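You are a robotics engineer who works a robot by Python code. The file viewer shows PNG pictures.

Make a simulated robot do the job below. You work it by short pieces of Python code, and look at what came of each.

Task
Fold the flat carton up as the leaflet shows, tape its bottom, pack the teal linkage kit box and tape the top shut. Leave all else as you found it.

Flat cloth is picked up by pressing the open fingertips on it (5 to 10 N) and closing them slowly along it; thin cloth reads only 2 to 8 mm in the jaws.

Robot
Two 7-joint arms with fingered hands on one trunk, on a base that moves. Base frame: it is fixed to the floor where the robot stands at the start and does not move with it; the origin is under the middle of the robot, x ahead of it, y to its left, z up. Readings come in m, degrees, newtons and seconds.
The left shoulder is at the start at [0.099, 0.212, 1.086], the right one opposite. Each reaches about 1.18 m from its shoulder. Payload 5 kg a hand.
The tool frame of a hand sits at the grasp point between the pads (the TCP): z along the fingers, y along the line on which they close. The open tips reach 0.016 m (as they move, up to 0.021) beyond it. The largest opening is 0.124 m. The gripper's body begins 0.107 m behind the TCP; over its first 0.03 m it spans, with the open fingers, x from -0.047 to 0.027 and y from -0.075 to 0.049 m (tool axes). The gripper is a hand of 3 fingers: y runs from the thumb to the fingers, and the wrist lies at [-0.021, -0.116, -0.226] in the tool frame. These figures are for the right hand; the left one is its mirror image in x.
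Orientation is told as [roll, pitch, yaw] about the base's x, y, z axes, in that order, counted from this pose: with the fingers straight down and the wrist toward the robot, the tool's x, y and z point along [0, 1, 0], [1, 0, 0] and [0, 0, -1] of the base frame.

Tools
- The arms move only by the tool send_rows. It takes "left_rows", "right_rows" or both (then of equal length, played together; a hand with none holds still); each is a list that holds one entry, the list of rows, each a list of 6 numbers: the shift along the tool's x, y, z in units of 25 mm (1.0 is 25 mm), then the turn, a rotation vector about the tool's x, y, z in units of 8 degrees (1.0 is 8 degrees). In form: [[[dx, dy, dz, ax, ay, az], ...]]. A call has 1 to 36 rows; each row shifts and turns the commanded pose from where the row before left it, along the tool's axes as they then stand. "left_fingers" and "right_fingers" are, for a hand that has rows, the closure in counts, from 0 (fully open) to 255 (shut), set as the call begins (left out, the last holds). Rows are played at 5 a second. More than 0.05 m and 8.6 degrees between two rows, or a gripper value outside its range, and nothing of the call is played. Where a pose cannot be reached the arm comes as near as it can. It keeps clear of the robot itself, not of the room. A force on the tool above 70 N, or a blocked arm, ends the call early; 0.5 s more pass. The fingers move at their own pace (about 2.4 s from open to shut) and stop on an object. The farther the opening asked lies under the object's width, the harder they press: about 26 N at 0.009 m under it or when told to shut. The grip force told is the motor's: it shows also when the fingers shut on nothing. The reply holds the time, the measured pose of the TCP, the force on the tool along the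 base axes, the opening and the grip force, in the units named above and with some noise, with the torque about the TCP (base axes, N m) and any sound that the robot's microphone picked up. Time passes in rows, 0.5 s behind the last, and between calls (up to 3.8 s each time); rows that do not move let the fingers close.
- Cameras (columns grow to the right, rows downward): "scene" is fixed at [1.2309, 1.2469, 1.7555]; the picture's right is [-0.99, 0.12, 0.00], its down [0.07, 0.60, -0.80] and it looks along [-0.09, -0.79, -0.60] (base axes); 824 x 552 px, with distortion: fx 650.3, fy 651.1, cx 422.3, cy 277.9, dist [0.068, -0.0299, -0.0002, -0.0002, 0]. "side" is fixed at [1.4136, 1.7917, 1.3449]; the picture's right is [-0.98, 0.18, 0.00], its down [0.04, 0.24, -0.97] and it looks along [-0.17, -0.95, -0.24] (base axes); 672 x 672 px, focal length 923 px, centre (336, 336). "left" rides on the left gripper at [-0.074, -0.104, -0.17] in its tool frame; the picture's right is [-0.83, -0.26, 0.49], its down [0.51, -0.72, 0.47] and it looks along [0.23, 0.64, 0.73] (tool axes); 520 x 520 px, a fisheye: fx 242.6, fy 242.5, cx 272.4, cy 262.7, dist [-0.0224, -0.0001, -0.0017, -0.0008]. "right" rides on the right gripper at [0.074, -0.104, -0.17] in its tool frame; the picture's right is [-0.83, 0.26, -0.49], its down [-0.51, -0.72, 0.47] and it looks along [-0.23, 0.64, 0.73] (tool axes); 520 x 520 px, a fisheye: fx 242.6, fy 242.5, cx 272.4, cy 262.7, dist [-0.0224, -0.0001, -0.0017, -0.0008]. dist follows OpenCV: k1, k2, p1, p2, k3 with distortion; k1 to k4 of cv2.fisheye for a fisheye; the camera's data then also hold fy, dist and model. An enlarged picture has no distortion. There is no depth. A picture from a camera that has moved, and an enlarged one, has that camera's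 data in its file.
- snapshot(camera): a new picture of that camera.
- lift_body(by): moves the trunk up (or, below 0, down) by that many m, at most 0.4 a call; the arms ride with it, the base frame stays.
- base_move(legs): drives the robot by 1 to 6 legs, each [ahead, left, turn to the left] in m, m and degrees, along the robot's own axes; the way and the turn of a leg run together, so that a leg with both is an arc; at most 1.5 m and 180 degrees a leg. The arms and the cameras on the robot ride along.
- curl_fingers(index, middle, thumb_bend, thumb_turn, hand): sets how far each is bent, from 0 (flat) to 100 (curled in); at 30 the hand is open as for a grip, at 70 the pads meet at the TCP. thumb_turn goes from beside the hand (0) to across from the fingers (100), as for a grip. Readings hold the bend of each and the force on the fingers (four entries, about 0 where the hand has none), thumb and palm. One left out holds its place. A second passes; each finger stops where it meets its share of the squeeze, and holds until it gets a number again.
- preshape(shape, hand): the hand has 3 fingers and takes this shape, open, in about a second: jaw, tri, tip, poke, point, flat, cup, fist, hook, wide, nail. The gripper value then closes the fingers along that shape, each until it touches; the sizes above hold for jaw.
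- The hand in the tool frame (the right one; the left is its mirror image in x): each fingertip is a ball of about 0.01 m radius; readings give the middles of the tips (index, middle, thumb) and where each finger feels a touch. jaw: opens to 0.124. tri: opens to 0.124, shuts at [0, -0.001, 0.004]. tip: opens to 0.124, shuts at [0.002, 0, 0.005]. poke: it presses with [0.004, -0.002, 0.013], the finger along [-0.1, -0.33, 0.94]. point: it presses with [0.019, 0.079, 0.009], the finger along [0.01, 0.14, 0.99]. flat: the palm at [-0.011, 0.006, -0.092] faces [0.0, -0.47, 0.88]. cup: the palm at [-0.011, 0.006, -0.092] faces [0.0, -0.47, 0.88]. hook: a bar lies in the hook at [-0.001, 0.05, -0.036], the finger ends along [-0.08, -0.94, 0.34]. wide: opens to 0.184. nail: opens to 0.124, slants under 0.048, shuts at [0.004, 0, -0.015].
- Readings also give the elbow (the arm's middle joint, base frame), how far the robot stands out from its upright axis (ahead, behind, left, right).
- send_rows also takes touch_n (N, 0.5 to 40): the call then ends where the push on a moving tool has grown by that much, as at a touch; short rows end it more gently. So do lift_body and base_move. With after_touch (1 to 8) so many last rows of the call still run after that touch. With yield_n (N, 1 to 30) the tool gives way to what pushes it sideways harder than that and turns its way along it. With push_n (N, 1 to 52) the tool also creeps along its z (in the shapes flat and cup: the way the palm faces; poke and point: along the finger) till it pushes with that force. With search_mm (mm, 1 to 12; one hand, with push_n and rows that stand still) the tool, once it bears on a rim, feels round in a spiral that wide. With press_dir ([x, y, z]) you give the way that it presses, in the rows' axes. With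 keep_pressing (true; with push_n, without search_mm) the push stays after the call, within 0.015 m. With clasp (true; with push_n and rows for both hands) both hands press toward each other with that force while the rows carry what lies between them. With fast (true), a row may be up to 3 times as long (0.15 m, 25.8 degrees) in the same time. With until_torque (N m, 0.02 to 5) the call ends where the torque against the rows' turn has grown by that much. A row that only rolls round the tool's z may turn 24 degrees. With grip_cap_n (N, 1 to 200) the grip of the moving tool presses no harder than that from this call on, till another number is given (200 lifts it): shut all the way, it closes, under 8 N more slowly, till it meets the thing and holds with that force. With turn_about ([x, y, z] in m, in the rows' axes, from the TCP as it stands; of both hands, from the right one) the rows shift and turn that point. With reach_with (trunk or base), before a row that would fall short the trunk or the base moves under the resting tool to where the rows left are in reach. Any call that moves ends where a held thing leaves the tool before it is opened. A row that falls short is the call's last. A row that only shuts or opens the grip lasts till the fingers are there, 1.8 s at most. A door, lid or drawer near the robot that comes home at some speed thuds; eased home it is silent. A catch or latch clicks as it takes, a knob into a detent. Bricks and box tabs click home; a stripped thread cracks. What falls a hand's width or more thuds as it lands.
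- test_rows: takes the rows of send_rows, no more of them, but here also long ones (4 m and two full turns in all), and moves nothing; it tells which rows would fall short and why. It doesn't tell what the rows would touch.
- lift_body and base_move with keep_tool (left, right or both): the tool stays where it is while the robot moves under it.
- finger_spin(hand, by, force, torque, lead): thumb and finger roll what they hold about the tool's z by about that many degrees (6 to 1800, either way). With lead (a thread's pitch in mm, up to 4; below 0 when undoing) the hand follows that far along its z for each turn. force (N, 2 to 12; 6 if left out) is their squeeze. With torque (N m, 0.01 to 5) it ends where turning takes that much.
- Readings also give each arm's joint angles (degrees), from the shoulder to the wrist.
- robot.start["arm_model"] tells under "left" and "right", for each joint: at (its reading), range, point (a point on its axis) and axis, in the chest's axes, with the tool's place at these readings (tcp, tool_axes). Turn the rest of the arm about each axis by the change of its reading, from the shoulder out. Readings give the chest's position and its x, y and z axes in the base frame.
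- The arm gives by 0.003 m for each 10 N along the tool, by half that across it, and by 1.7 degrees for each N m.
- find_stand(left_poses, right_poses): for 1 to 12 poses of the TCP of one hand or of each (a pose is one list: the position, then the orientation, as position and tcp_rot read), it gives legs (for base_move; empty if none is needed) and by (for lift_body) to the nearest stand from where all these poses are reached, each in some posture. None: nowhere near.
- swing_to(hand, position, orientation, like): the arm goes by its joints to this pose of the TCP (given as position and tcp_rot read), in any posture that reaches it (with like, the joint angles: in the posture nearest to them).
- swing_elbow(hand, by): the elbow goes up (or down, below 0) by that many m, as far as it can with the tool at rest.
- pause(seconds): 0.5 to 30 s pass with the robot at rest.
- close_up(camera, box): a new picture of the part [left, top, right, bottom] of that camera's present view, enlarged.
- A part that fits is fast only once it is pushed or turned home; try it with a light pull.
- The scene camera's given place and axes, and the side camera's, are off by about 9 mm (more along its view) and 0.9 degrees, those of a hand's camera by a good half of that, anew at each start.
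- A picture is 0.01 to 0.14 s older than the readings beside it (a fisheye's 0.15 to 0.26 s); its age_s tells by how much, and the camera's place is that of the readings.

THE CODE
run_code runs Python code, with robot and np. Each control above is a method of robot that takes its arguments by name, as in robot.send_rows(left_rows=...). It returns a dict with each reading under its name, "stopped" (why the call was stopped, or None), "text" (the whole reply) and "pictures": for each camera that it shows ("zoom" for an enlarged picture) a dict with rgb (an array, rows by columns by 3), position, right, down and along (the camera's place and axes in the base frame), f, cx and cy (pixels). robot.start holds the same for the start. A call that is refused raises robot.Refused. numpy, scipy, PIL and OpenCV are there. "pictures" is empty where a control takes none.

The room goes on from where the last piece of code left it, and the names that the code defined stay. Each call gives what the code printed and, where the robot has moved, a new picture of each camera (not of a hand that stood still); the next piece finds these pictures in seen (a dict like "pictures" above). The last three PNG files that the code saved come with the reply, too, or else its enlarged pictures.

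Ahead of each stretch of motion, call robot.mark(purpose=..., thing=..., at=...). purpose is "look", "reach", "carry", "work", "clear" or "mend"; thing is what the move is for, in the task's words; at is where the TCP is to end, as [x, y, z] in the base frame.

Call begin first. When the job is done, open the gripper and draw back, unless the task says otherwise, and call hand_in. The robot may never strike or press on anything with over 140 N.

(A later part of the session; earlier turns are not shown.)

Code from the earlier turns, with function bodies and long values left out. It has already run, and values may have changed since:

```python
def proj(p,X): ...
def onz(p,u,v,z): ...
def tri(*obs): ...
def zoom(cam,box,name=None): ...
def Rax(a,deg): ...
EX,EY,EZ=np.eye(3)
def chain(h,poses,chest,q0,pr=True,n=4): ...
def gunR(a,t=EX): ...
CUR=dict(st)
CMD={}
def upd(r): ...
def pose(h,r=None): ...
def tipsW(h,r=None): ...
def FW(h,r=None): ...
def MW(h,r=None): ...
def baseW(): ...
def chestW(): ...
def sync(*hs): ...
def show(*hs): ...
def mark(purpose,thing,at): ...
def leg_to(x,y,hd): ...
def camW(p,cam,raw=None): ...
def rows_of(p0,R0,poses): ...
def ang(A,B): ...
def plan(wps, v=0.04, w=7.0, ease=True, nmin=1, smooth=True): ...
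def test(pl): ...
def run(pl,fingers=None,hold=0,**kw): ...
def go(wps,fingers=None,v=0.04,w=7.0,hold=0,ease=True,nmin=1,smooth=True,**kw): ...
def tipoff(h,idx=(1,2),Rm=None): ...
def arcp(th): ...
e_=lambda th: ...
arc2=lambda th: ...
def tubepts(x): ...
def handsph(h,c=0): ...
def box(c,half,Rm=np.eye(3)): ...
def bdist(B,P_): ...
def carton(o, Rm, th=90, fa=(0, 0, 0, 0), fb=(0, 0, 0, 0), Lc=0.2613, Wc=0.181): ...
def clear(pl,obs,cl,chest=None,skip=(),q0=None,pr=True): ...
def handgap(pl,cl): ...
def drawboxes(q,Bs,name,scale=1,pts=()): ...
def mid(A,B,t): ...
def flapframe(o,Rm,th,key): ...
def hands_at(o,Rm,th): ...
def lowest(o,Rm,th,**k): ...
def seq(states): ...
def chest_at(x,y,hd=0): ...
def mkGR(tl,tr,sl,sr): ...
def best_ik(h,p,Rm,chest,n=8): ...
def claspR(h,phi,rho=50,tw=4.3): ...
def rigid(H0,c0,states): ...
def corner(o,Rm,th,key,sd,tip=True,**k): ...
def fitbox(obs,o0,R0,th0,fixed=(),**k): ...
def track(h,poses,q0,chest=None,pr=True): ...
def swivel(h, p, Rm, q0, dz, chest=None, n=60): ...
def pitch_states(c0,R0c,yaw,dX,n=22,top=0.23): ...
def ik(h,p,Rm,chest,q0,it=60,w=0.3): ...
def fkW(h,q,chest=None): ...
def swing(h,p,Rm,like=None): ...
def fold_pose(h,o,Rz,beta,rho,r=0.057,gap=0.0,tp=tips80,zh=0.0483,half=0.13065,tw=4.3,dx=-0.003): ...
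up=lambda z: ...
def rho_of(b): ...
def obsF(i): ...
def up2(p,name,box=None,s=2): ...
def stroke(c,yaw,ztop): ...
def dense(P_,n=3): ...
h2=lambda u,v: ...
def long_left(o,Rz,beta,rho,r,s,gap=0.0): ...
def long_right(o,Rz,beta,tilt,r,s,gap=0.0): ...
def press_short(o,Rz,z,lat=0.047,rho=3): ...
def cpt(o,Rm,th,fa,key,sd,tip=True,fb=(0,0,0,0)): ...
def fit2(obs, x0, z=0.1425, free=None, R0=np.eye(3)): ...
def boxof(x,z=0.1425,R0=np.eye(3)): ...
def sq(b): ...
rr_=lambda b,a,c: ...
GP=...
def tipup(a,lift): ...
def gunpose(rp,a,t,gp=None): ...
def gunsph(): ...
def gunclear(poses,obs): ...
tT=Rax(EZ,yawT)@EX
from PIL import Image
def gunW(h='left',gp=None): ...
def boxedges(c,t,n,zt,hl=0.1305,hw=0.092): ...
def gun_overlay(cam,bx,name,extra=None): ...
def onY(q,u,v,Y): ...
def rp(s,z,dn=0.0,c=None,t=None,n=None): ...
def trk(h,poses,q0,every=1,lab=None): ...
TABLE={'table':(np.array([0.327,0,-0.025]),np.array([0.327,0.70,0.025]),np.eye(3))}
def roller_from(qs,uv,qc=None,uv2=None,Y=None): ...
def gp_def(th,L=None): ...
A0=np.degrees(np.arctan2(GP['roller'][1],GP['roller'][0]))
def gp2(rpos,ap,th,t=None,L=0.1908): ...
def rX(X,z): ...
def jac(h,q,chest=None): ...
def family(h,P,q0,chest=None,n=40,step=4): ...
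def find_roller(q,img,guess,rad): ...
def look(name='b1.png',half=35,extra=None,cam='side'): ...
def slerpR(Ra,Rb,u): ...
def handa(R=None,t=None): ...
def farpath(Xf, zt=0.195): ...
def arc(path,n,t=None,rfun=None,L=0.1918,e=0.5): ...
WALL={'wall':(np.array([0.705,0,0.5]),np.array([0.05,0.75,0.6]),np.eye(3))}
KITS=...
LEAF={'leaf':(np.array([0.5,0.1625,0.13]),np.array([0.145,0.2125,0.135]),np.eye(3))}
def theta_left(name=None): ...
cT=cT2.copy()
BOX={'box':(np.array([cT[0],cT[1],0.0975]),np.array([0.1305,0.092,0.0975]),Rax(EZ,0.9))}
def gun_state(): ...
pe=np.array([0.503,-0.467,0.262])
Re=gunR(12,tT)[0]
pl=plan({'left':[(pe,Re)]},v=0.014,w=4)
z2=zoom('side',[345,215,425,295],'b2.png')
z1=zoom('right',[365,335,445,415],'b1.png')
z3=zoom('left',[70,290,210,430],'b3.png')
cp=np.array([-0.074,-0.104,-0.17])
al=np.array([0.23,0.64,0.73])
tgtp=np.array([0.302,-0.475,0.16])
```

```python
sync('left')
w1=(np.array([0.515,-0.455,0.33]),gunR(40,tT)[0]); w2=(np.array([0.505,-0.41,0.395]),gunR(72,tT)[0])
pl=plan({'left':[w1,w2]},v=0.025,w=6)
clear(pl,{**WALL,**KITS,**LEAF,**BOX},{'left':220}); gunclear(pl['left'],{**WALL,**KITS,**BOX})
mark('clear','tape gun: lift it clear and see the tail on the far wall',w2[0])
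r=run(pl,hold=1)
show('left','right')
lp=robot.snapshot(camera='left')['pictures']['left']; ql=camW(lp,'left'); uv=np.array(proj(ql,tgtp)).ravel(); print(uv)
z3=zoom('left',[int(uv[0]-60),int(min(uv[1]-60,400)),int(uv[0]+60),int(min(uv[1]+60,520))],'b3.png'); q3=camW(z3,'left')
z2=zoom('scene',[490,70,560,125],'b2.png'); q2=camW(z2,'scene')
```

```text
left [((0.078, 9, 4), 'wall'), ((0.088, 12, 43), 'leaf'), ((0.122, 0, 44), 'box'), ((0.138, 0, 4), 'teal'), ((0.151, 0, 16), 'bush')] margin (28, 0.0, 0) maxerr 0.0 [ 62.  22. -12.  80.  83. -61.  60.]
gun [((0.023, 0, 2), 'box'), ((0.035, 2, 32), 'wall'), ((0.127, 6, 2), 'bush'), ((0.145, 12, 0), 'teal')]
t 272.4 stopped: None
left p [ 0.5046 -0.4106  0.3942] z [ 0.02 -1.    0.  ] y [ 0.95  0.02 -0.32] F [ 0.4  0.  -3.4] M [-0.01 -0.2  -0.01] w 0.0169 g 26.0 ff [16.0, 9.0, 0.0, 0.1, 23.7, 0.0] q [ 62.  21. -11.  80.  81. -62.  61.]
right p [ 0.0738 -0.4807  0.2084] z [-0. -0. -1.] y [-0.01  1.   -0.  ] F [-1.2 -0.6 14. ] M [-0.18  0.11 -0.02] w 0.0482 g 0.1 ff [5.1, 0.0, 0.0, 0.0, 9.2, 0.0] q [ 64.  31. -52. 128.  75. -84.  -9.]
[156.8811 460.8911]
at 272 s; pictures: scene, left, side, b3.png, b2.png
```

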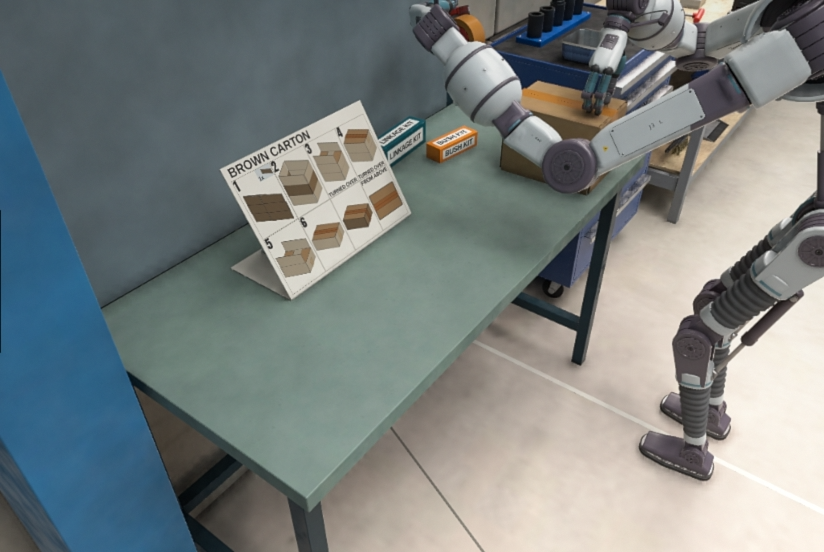

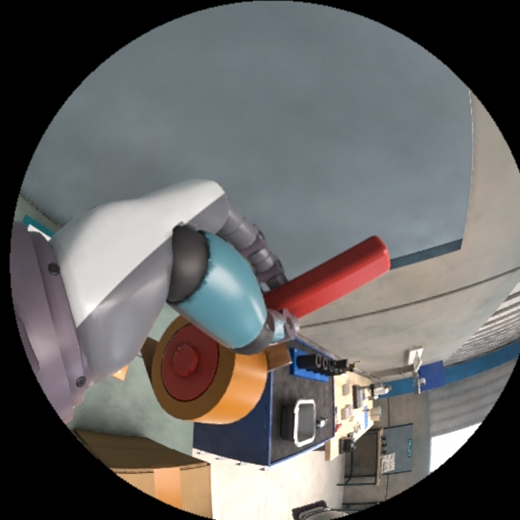

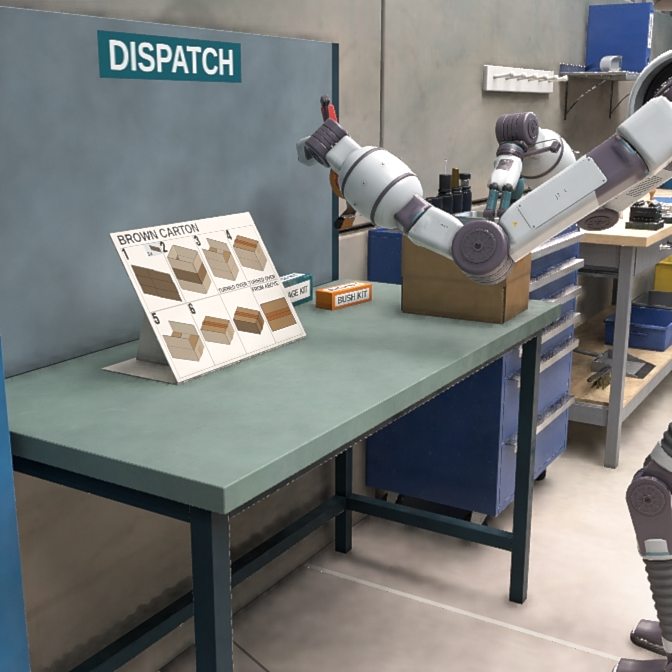

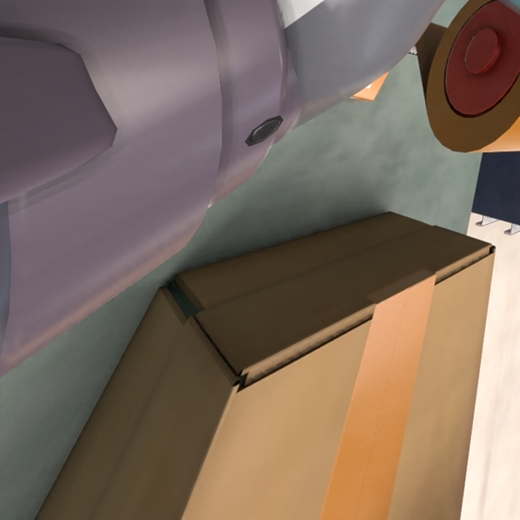

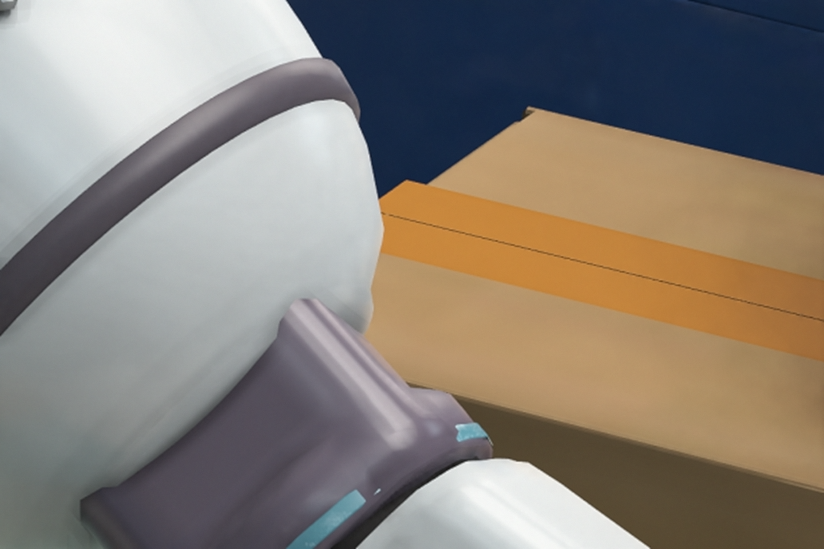

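```python
z3=zoom('left',[140,445,195,490],'b3.png'); q3=camW(z3,'left')
img=z3['rgb'].astype(float); Image.fromarray(np.clip((img/255)**0.6*255,0,255).astype(np.uint8)).save('b3.png')
for zz in (0.195,0.175,0.155,0.135): print(zz,np.round(proj(q3,np.array([0.3025,-0.452,zz]))),np.round(proj(q3,np.array([0.3025,-0.499,zz]))))
```

```text
0.195 [422. 278.] [483. 249.]
0.175 [407. 269.] [468. 242.]
0.155 [392. 261.] [453. 236.]
0.135 [379. 253.] [440. 230.]
at 272 s; pictures: b3.png
```

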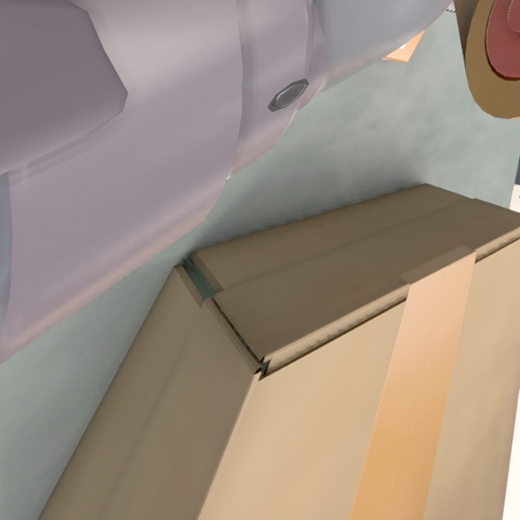

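```python
sync('left')
hov=gp2(rX(0.246,0.2135),104.5,0.5,L=0.1915); print(hov[0],handa(hov[1]))
w1=gp2(rX(0.36,0.255)+np.array([0,0.02,0]),96,0.5,L=0.1915); w2=gp2(rX(0.27,0.235),103,0.5,L=0.1915)
pl=plan({'left':[w1,w2,hov]},v=0.028,w=6)
clear(pl,{**WALL,**KITS,**LEAF,**BOX,**TABLE},{'left':220}); gunclear(pl['left'],{**WALL,**KITS,**BOX})
print(handgap({'left':pl['left'],'right':[pose('right')]*len(pl['left'])},{'left':220,'right':156}), len(pl['left']))
mark('mend','tape gun: a short strip over the far edge, as the tail there came out too short',hov[0])
r=run(pl,hold=2)
show('left','right')
ro,qs=look(); gun_state();
```

```text
[ 0.198  -0.4728  0.3989] 92.86600078935301
left [((0.084, 6, 45), 'table'), ((0.09, 0, 4), 'wall'), ((0.095, 0, 43), 'leaf'), ((0.117, 13, 43), 'box'), ((0.284, 0, 16), 'teal')] margin (13, 0.0, 13) maxerr 0.0 [ 28.  26.  -3. 131.  74. -49.  65.]
gun [((0.006, 13, 0), 'box'), ((0.112, 0, 32), 'wall'), ((0.152, 0, 0), 'bush'), ((0.154, 0, 0), 'teal')]
(0.053, 13) 14
t 276.1 stopped: None
left p [ 0.1976 -0.4716  0.3963] z [ 0.02 -1.   -0.01] y [1.   0.02 0.05] F [ 0.2  0.6 -3.5] M [ 0.02 -0.06 -0.01] w 0.0168 g 26.0 ff [14.8, 9.3, 0.0, 0.1, 24.4, 0.1] q [ 28.  26.  -3. 131.  73. -50.  64.]
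right p [ 0.0741 -0.4804  0.2086] z [-0.  0. -1.] y [-0.01  1.    0.  ] F [-0.4  0.6 14.8] M [0.04 0.15 0.  ] w 0.048 g 0.1 ff [8.3, 0.0, 0.0, 0.1, 6.3, 0.0] q [ 64.  31. -52. 128.  75. -84.  -9.]
roller [ 0.2509 -0.4495  0.2103] local [ 0.1887  0.0443 -0.0193] len 0.1938 deflection 2.1 a' 106.0
theta 0.0 roller [ 0.2438 -0.4739  0.2114] a' 104.0
at 276 s; pictures: scene, left, side, b1.png
```

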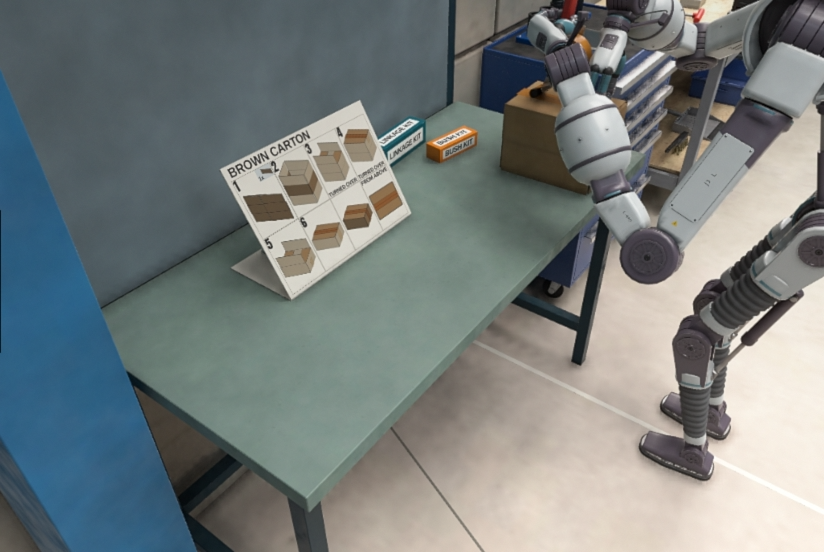

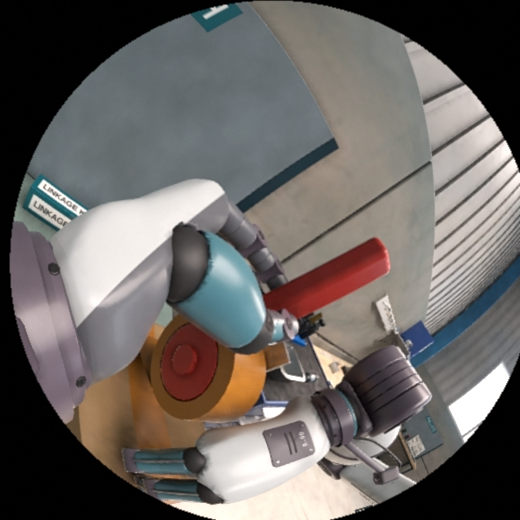

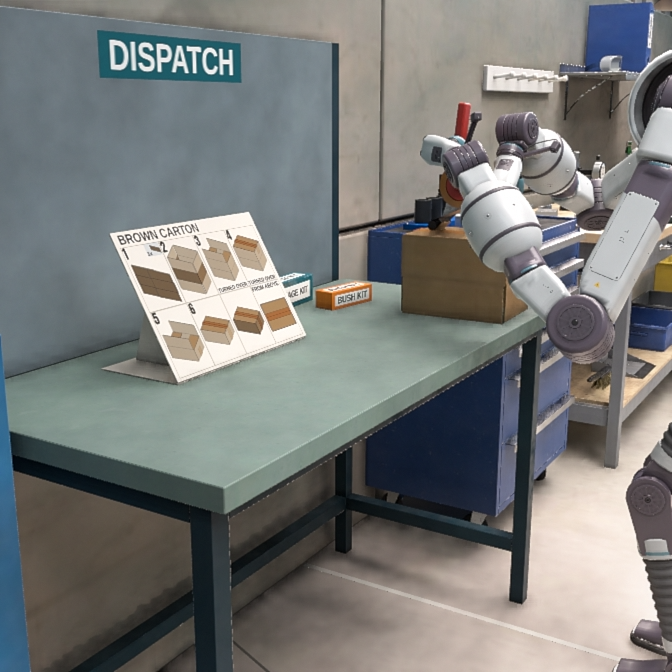

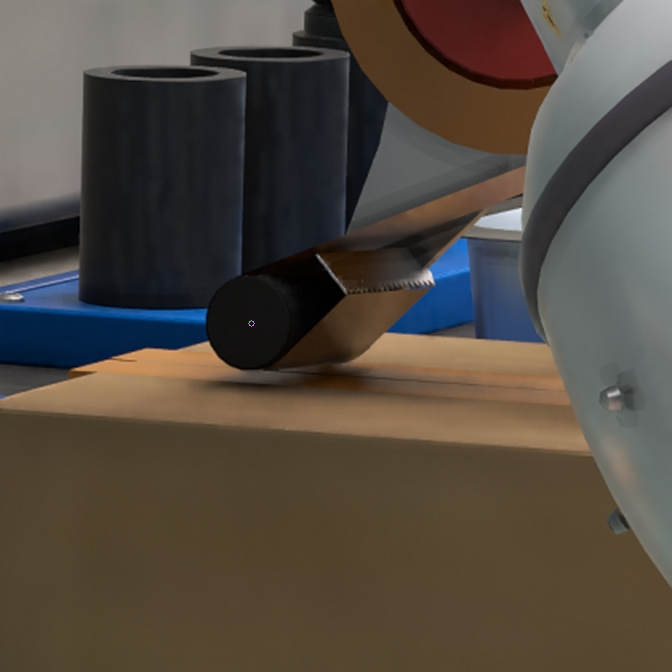

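```python
z2=zoom('scene',[510,70,570,115],'b2.png'); q2=camW(z2,'scene')
rp_=robot.snapshot(camera='right')['pictures']['right']; Image.fromarray(rp_['rgb']).save('b3.png'); qr=camW(rp_,'right')
print(proj(qr,np.array([0.25,-0.5,0.21])))
z1=zoom('right',[335,330,405,400],'b1.png'); q1=camW(z1,'right')
```

```text
[390.4149 387.5978]
at 276 s; pictures: b2.png, b3.png, b1.png
```

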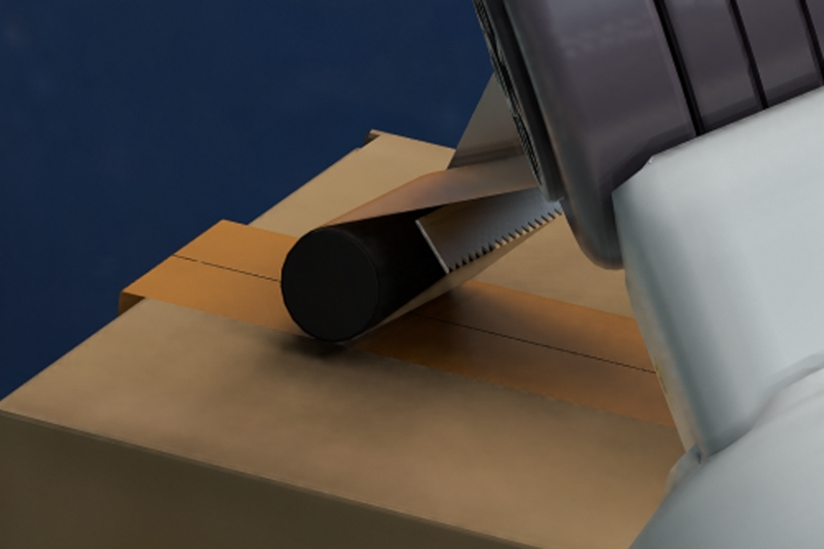

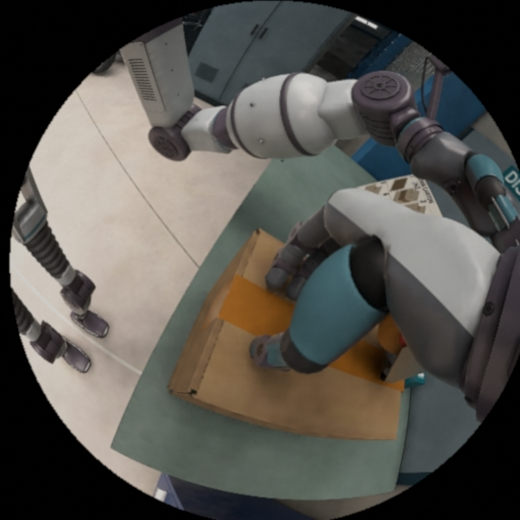

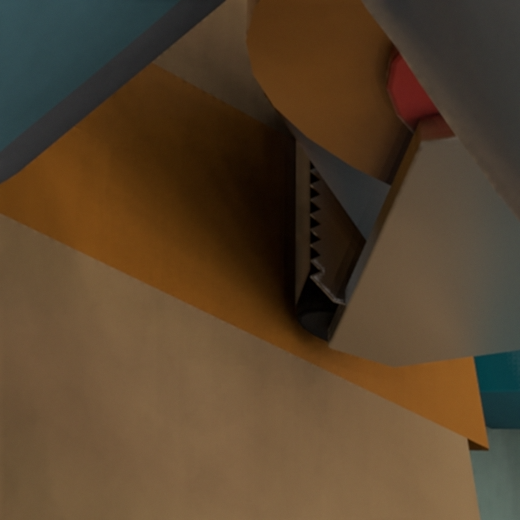

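```python
a,e=tri((qs,251,323),(q2,331,284)); print('near face',a,e)
bn,e=tri((qs,345,293),(q2,448,272)); print('blade near',bn,e)
bf,e=tri((qs,432,285),(q2,562,208),(q1,317,275)); print('blade far',bf,e)
bf2,e=tri((qs,432,285),(q1,317,275)); print('blade far2',bf2,e)
rf,e=tri((qs,335,318),(q1,316,322)); print('roller far',rf,e)
p,R=pose('left')
for v in (a,bn,bf,rf): print(R.T@(v-p))
print('tape edges',onz(q2,120,292,0.195),onz(q2,220,220,0.195))
print(CUR['left_fingertips'],CUR.get('left_touch'))
# blade direction from the side camera alone, taking its length as 0.05
for Yn in (-0.43,-0.44,-0.45):
    n_=onY(qs,345,293,Yn); f_=onY(qs,432,285,Yn-0.05); print(Yn,n_,f_,np.degrees(np.arctan2((f_-n_)[2],0.05)),np.degrees(np.arctan2((f_-n_)[0],0.05)))
```

```text
near face [ 0.2463 -0.4399  0.2116] [0.0001, 0.0001]
blade near [ 0.2196 -0.4391  0.221 ] [0.0007, 0.0007]
blade far [ 0.2188 -0.4893  0.2191] [0.0011, 0.0012, 0.0015]
blade far2 [ 0.2197 -0.489   0.2189] [0.0011, 0.0011]
roller far [ 0.2434 -0.4882  0.2053] [0.0032, 0.0032]
[ 0.1872  0.0399 -0.0289]
[ 0.1765  0.0137 -0.0303]
[0.1778 0.0119 0.0199]
[0.1928 0.0359 0.0194]
tape edges [ 0.2995 -0.4457  0.195 ] [ 0.3014 -0.4941  0.195 ]
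[[-0.0078, 0.0173, 0.0042], [0.0167, 0.0182, 0.0034], [-0.0012, -0.0193, 0.0038]] [[-0.0083, 0.0093, 0.004], [0.017, 0.0112, 0.0029], [-0.0004, -0.0125, 0.0038]]
-0.43 [ 0.2161 -0.43    0.2222] [ 0.2149 -0.48    0.2192] -3.4406315530107663 -1.3927936779151218
-0.44 [ 0.2207 -0.44    0.2209] [ 0.2194 -0.49    0.2179] -3.420630718370577 -1.5259579863811001
-0.45 [ 0.2253 -0.45    0.2196] [ 0.2239 -0.5     0.2166] -3.4006290490471853 -1.6591058074869158
at 276 s; pictures: none, as the robot has not moved
```

```python
print(tri((qs,70,370),(q2,120,292)),tri((qs,143,348),(q2,220,220),(q1,488,448)))
PSI=3.2
def gp2(rpos,ap,th,t=None,L=0.1915):
    p,Rg_=gunpose(rpos,ap-A0-th,tT if t is None else t,gp_def(th,L)['roller'])
    return p,Rg_@Rax(EY,-PSI)
def rX(X,z): return rp((X-cT[0])/tT[0],z,DN)
DN=0.001
sync('left'); p0,R0=CMD['left']
w0=gp2(rX(0.247,0.2115),105,1.2,L=0.192); w1=gp2(rX(0.256,0.2072),108,4.2,L=0.192); print(p0,w0[0],w1[0])
pl=plan({'left':[w0]},v=0.005,w=2,ease=False); n0=len(pl['left'])
pl['left']+=[(w0[0]+(w1[0]-w0[0])*k/3,slerpR(w0[1],w1[1],k/3)) for k in (1,2,3)]
mark('work','tape gun: press the short strip on',w1[0])
r=run(pl,hold=2)
show('left','right'); print([(k,r[k]) for k in r if 'mean' in k])
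ro,qs=look()
z2=zoom('scene',[510,70,570,115],'b2.png'); q2=camW(z2,'scene')
```

```text
(array([ 0.2993, -0.4448,  0.1954]), [0.0002, 0.0002]) (array([ 0.3017, -0.4926,  0.1961]), [0.0006, 0.0011, 0.0011])
[ 0.1976 -0.4716  0.3963] [ 0.1972 -0.4718  0.397 ] [ 0.1966 -0.4718  0.3898]
t 277.6 stopped: None
left p [ 0.196  -0.4735  0.3909] z [ 0.01 -1.    0.06] y [1.   0.01 0.05] F [-0.1  0.3 -2.6] M [ 0.01 -0.11  0.02] w 0.0169 g 26.1 ff [13.7, 10.3, 0.0, 0.0, 24.5, 0.0] q [ 26.  24.  -3. 130.  76. -47.  61.]
right p [ 0.0741 -0.4807  0.2085] z [ 0.  0. -1.] y [-0.01  1.    0.  ] F [ 0.   0.  14.5] M [-0.18  0.11  0.  ] w 0.0484 g 0.0 ff [5.7, 0.0, 0.1, 0.0, 8.3, 0.0] q [ 64.  31. -52. 128.  75. -84.  -9.]
[('left_mean force', [-0.49, -0.21, -2.64]), ('right_mean force', [0.24, 0.07, 14.19])]
roller [ 0.2595 -0.4647  0.2057] local [ 0.1872  0.0545 -0.0192] len 0.1950 deflection 5.1 a' 108.9
at 278 s; pictures: scene, left, side, b1.png, b2.png
```

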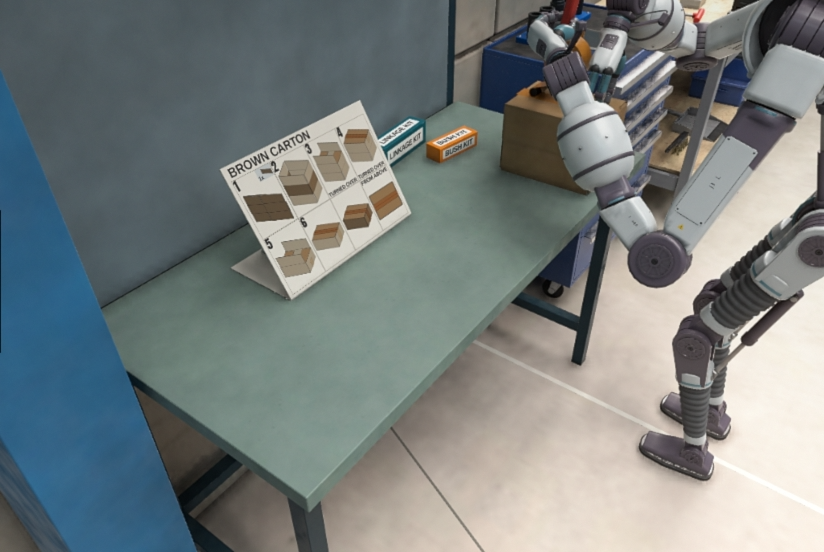

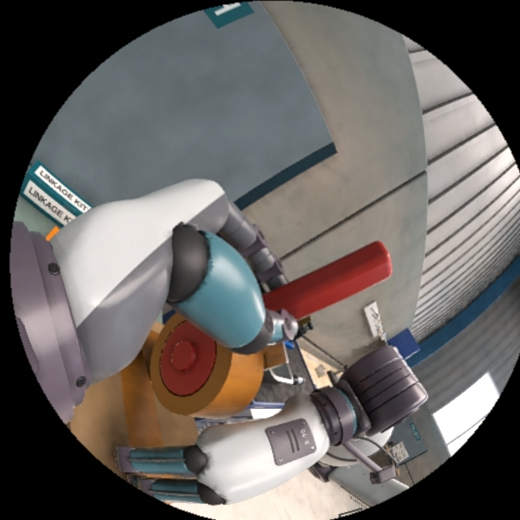

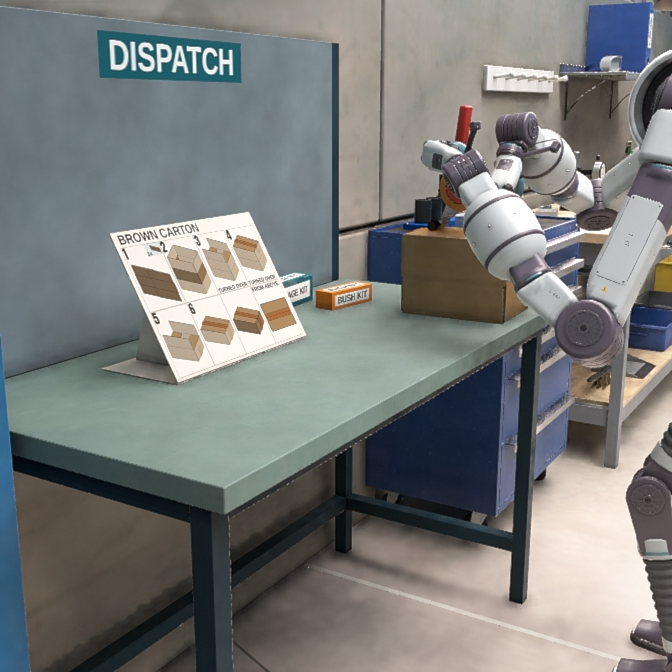

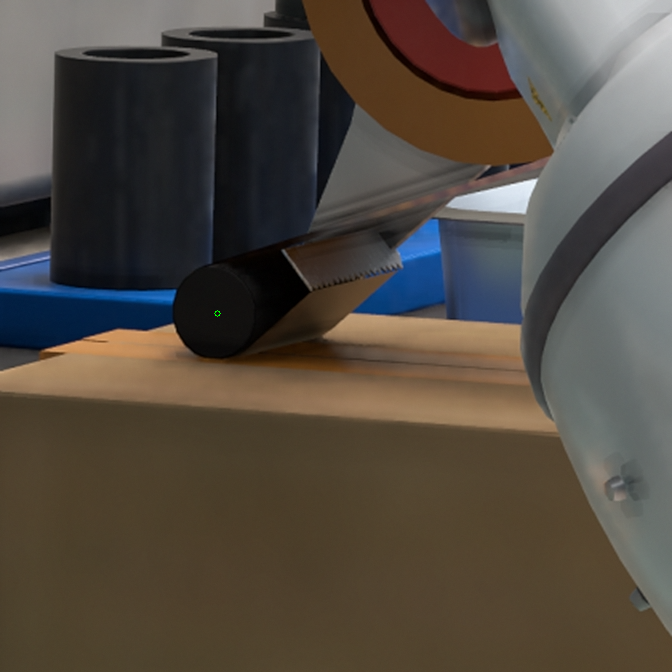

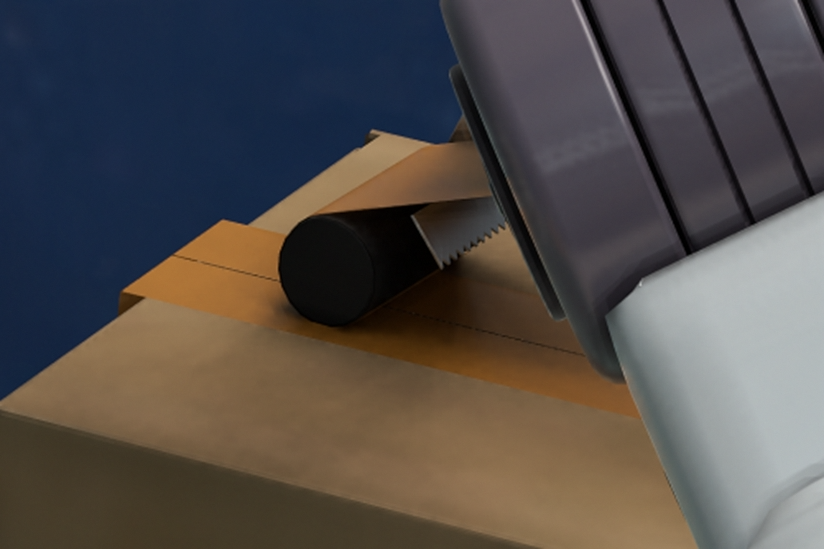

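```python
def roller_from(qs,uv,qc=None,uv2=None,Y=None):
    p,R=pose('left'); Rg_=R@Rax(EY,PSI); Yf=(p+Rg_@np.array([0.188,0.03,0.005-0.026]))[1] if Y is None else Y
    a=onY(qs,*uv,Yf)
    if qc is not None: a=tri((qs,*uv),(qc,*uv2))[0]
    loc=Rg_.T@(a-p); th=np.degrees(np.arctan2(loc[1],loc[0])-np.arctan2(GP['roller'][1],GP['roller'][0]))
    print('roller',a,'local',loc,'len %.4f'%np.hypot(*loc[:2]),'deflection %.1f'%th, "a' %.1f"%(np.degrees(np.arctan2(p[2]-a[2],p[0]-a[0]))%360))
    return a
roller_from(qs,(217,313),q2,(328,276))
DN=0.0075
sync('left'); p0,R0=CMD['left']
w0=gp2(rX(0.249,0.2095),103,1.5,L=0.1925); print(w0[0],handa(w0[1]))
r=run(plan({'left':[w0]},v=0.005,w=2,ease=False))
sync('left'); p0,R0=CMD['left']
P_=[(p0+np.array([0,0,-0.002]),R0)]*4+[(p0+np.array([0,0,-0.002])+tT*0.004*k,R0) for k in range(1,9)]
r=run({'left':P_},push_n=5.5,press_dir=list(map(float,R0.T@np.array([0,0,-1.]))))
show('left','right')
ro,qs=look()
z2=zoom('scene',[500,65,570,115],'b2.png'); q2=camW(z2,'scene')
```

```text
roller [ 0.2535 -0.4526  0.2074] local [ 0.186   0.0487 -0.0209] len 0.1923 deflection 3.5 a' 107.4
[ 0.2055 -0.4652  0.3971] 90.36600078935301
t 281.6 stopped: None
   heard: rip
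left p [ 0.2402 -0.4636  0.3869] z [ 0.02 -1.    0.06] y [1.   0.02 0.01] F [ 0.2  0.2 -3.6] M [-0.01 -0.14  0.04] w 0.017 g 26.3 ff [14.0, 10.6, 0.0, 0.0, 24.9, 0.0] q [ 30.  24.  -4. 124.  77. -48.  61.]
right p [ 0.0741 -0.4806  0.2085] z [ 0. -0. -1.] y [-0.01  1.   -0.  ] F [ 0.7 -0.3 13.5] M [-0.19  0.17 -0.02] w 0.0484 g 0.1 ff [5.1, 0.0, 0.1, 0.0, 8.5, 0.0] q [ 65.  31. -52. 128.  74. -84.  -9.]
roller [ 0.3    -0.443   0.2051] local [ 0.1825  0.0575 -0.0205] len 0.1913 deflection 6.4 a' 108.2
at 282 s; pictures: scene, left, side, b1.png, b2.png
```

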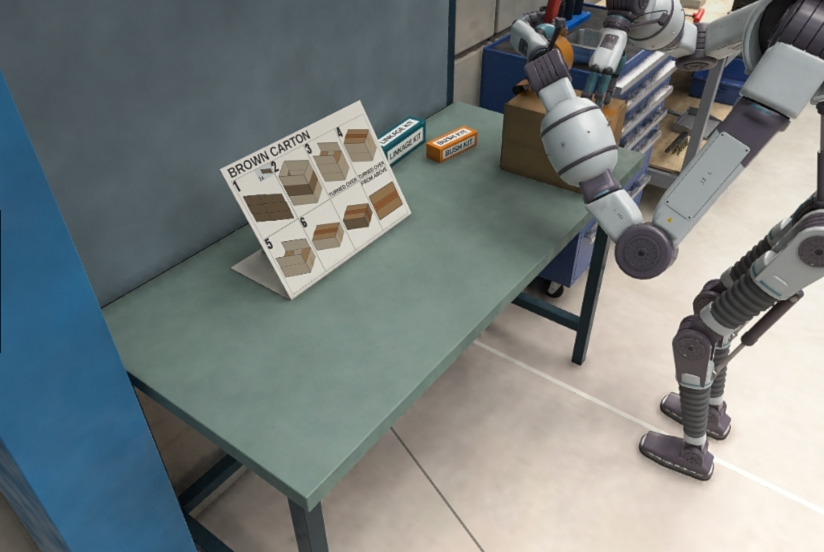

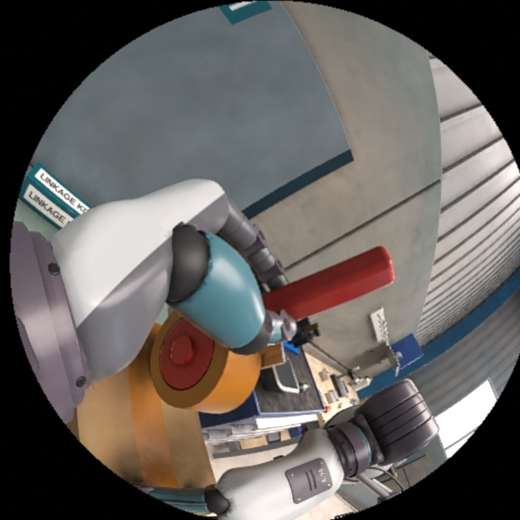

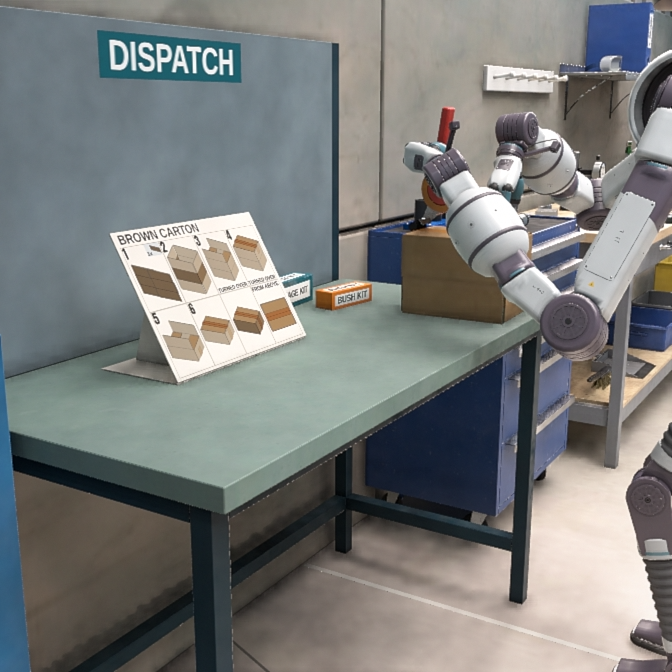

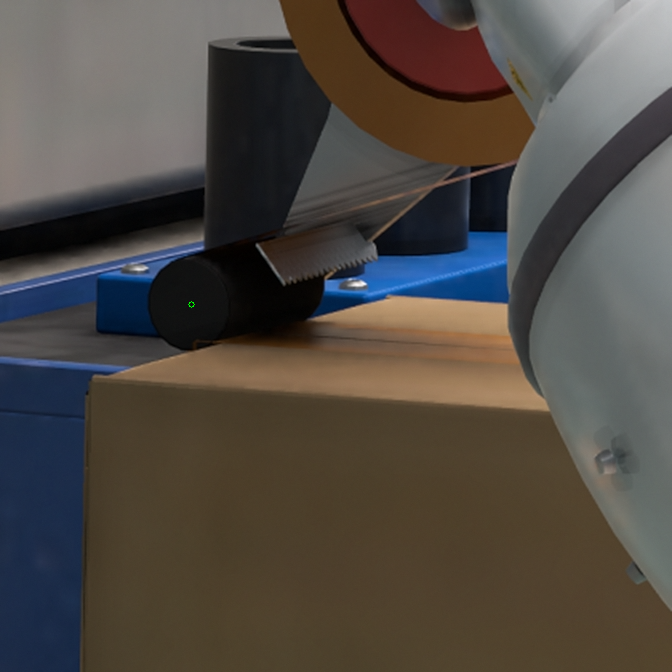

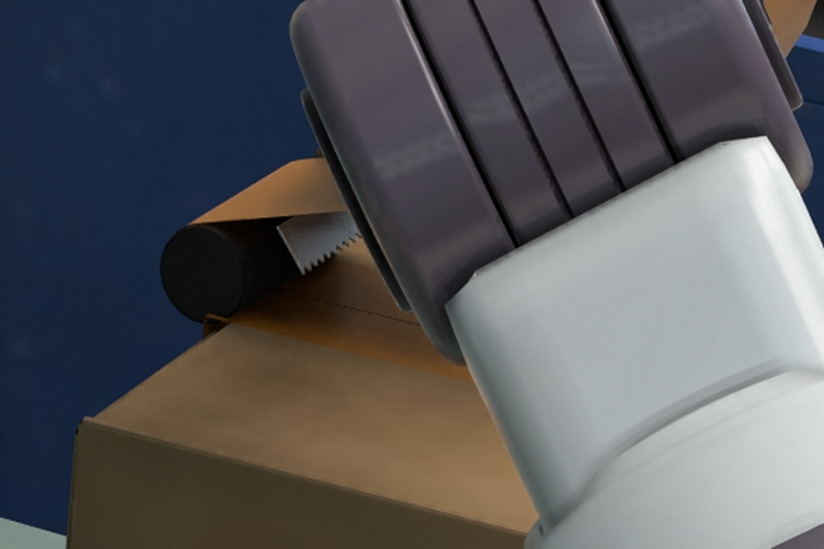

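```python
sync('left')
path=[(0.301,0.2055,108.2,6.2),(0.309,0.209,92,2.5),(0.316,0.206,65,3),(0.320,0.198,35,4),(0.3205,0.187,10,5),(0.3195,0.180,-2,5)]
print(gp2(rX(*path[0][:2]),*path[0][2:])[0],CMD['left'][0])
P_=arc(path,24,L=0.1915,e=0.8)
pl={'left':P_}
clear({'left':P_+[(P_[-1][0]+np.array([-0.006,0,-0.06]),P_[-1][1])]},{**BOX,**WALL,**KITS,**LEAF,**TABLE},{'left':220})
print(test(pl))
mark('work','tape gun: take the short strip round the far edge',P_[-1][0])
r=run(pl,hold=4)
show('left','right'); gun_state()
z2=zoom('scene',[490,60,560,115],'b2.png'); q2=camW(z2,'scene')
z1=zoom('right',[365,335,445,415],'b1.png'); q1=camW(z1,'right')
z3=zoom('side',[370,205,430,265],'b3.png'); q3=camW(z3,'side')
```

```text
[ 0.241  -0.4646  0.3874] [ 0.2402 -0.4636  0.3869]
left [((-0.0, 24, 4), 'bush'), ((0.034, 23, 40), 'wall'), ((0.045, 24, 4), 'table'), ((0.048, 24, 34), 'teal'), ((0.081, 24, 44), 'box')] margin (19, 0.0, 22) maxerr 0.0 [ 74.  15. -31.  37.  88. -94. 109.]
24 rows: every row is in reach
True
t 287.6 stopped: None
left p [ 0.5089 -0.4602  0.1724] z [ 0.07 -1.   -0.02] y [-0.31 -0.   -0.95] F [ 1.5  0.6 -3.9] M [ 0.03 -0.31  0.02] w 0.0169 g 26.1 ff [15.6, 11.8, 0.0, 0.0, 23.6, 0.0] q [ 74.  14. -24.  43.  82. -98. 115.]
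right p [ 0.0741 -0.4806  0.2079] z [-0. -0. -1.] y [-0.01  1.   -0.  ] F [-0.8  0.9 13.3] M [-0.09  0.08 -0.02] w 0.0502 g 0.0 ff [4.5, 1.1, 0.0, 0.1, 7.3, 0.0] q [ 65.  31. -52. 128.  74. -84.  -9.]
theta 9.0 roller [ 0.3193 -0.4776  0.1651] a' 2.1
at 288 s; pictures: scene, left, side, b2.png, b1.png, b3.png
```

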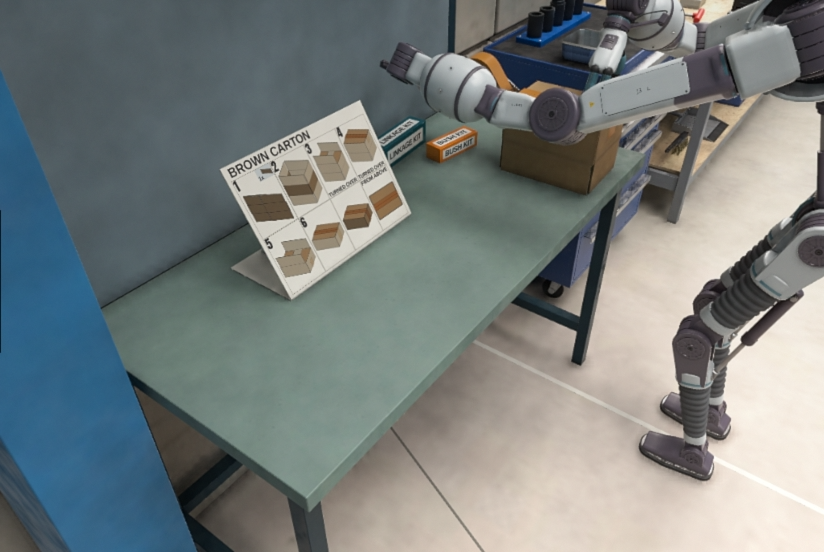

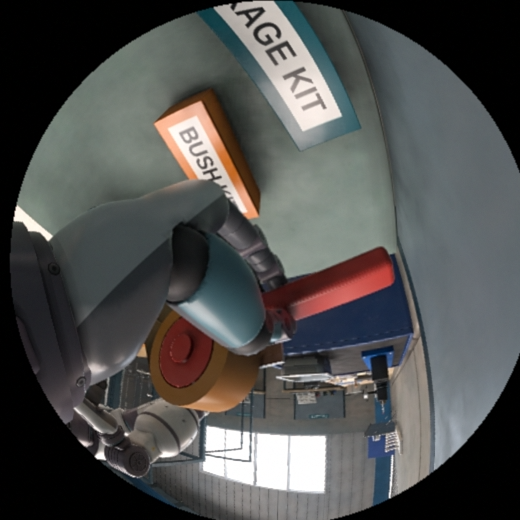

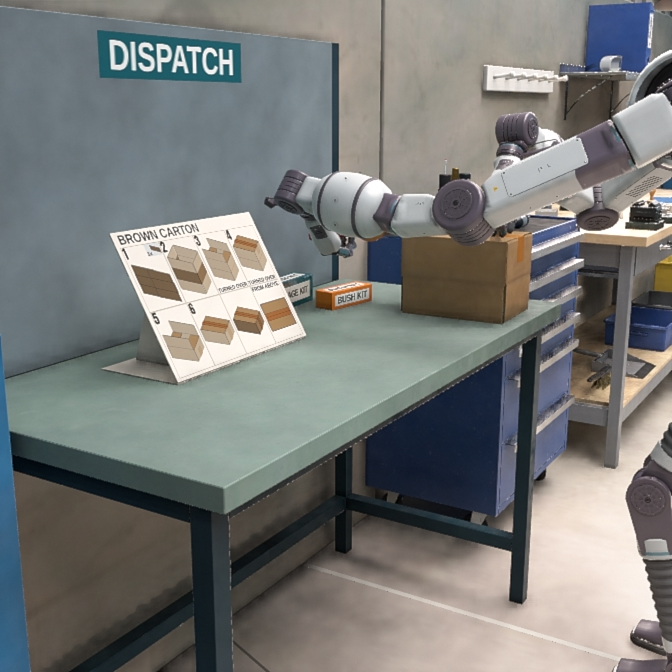

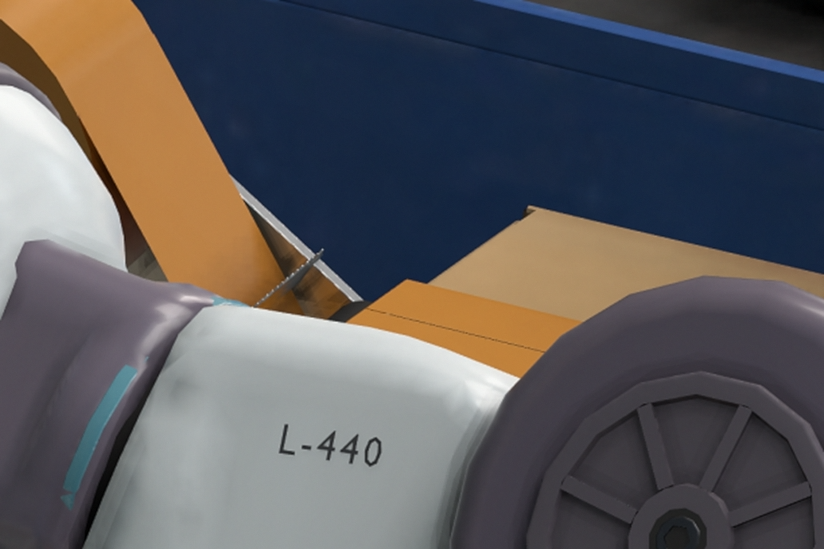

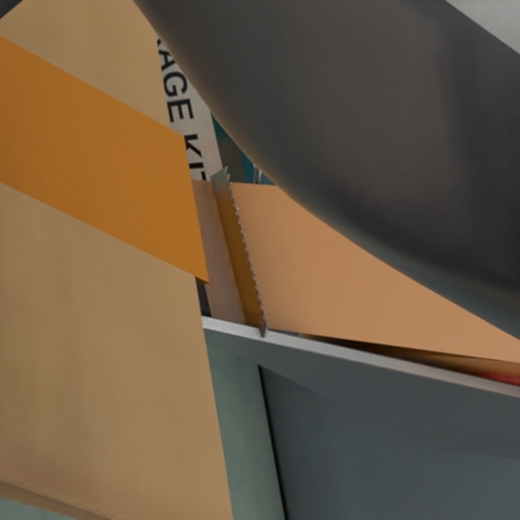

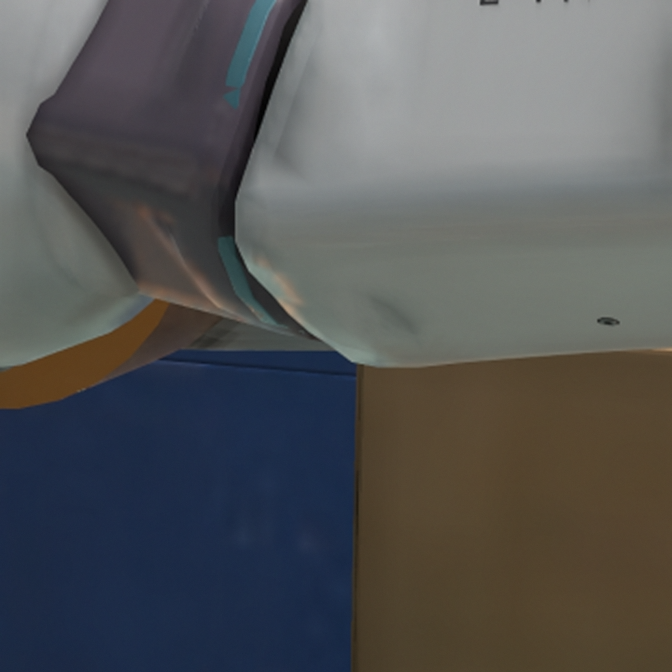

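```python
bf,e=tri((q2,323,249),(q1,265,335)); p,R=pose('left'); Rg_=R@Rax(EY,PSI); loc=Rg_.T@(bf-p)
th=np.degrees(np.arctan2(loc[1],loc[0])-np.arctan2(GP['blade'][1],GP['blade'][0])); print(bf,e,loc,th)
print('roller',p+Rg_@gp_def(th,0.1915)['roller'])
print(CUR['left_fingertips'],CUR['left_finger forces'])
for dz in (0.03,0.04,0.045):
    for da in (0,5):
        P=(p+np.array([-0.005,0,-dz]),gunR(-18+da,tT)[0]@Rax(EY,-PSI)); print(dz,da,end=' '); clear({'left':[P]},{**KITS},{'left':220})
```

```text
[ 0.3302 -0.4994  0.1956] [0.0004, 0.0004] [0.1776 0.0332 0.0369] 6.65629163211786
roller [ 0.3175 -0.4676  0.1731]
[[-0.0095, 0.0168, 0.0042], [0.0164, 0.0209, 0.0051], [-0.001, -0.0179, 0.003]] [15.6, 11.8, 0.0, 0.0, 23.6, 0.0]
0.03 0 left [((0.029, 0, 4), 'bush'), ((0.06, 0, 3), 'teal')] margin (18, 0.0, 0) maxerr 0.0 [ 73.  14. -24.  42.  82. -97. 113.]
0.03 5 left [((0.028, 0, 4), 'bush'), ((0.055, 0, 3), 'teal')] margin (21, 0.0, 0) maxerr 0.0 [ 71.  15. -24.  46.  82. -94. 111.]
0.04 0 left [((0.019, 0, 4), 'bush'), ((0.057, 0, 1), 'teal')] margin (18, 0.0, 0) maxerr 0.0 [ 73.  14. -25.  41.  82. -97. 112.]
0.04 5 left [((0.018, 0, 4), 'bush'), ((0.053, 0, 2), 'teal')] margin (21, 0.0, 0) maxerr 0.0 [ 71.  15. -24.  45.  82. -94. 110.]
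0.045 0 left [((0.014, 0, 4), 'bush'), ((0.055, 0, 34), 'teal')] margin (19, 0.0, 0) maxerr 0.0 [ 73.  14. -25.  40.  82. -96. 111.]
0.045 5 left [((0.013, 0, 4), 'bush'), ((0.052, 0, 1), 'teal')] margin (21, 0.0, 0) maxerr 0.0 [ 70.  15. -24.  44.  82. -94. 109.]
at 288 s; pictures: none, as the robot has not moved
```

```python
sync('left'); p0,R0=CMD['left']; R1=gunR(-14,tT)[0]@Rax(EY,-PSI)
pa=p0-tT*0.003
P_=[(pa,R0)]*4+[(pa+np.array([0,0,-0.0038*k]),slerpR(R0,R1,k/10)) for k in range(1,11)]
mark('work','tape gun: roll the tail down the far wall',P_[-1][0])
r=run({'left':P_},push_n=5,press_dir=list(map(float,R0.T@(-tT))))
show('left','right'); gun_state()
z2=zoom('scene',[490,60,560,115],'b2.png'); q2=camW(z2,'scene')
z1=zoom('right',[365,335,445,415],'b1.png'); q1=camW(z1,'right')
z3=zoom('side',[310,225,410,325],'b3.png'); q3=camW(z3,'side')
```

```text
t 290.8 stopped: None
   heard: rip, rip
left p [ 0.506  -0.4595  0.1321] z [ 0.07 -1.   -0.02] y [-0.25 -0.   -0.97] F [ 4.6 -0.7 -3.9] M [ 0.03 -0.23  0.02] w 0.0169 g 25.9 ff [16.4, 10.0, 0.1, 0.1, 23.4, 0.0] q [ 71.  14. -24.  43.  81. -95. 110.]
right p [ 0.0743 -0.4807  0.2083] z [-0. -0. -1.] y [-0.01  1.   -0.  ] F [-0.3 -0.1 15.5] M [-0.22  0.07 -0.03] w 0.0488 g 0.0 ff [3.1, 1.5, 0.0, 0.0, 9.6, 0.1] q [ 65.  31. -52. 128.  75. -84.  -9.]
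theta 3.5 roller [ 0.3164 -0.4786  0.1318] a' 0.0
at 291 s; pictures: scene, left, side, b2.png, b1.png, b3.png
```

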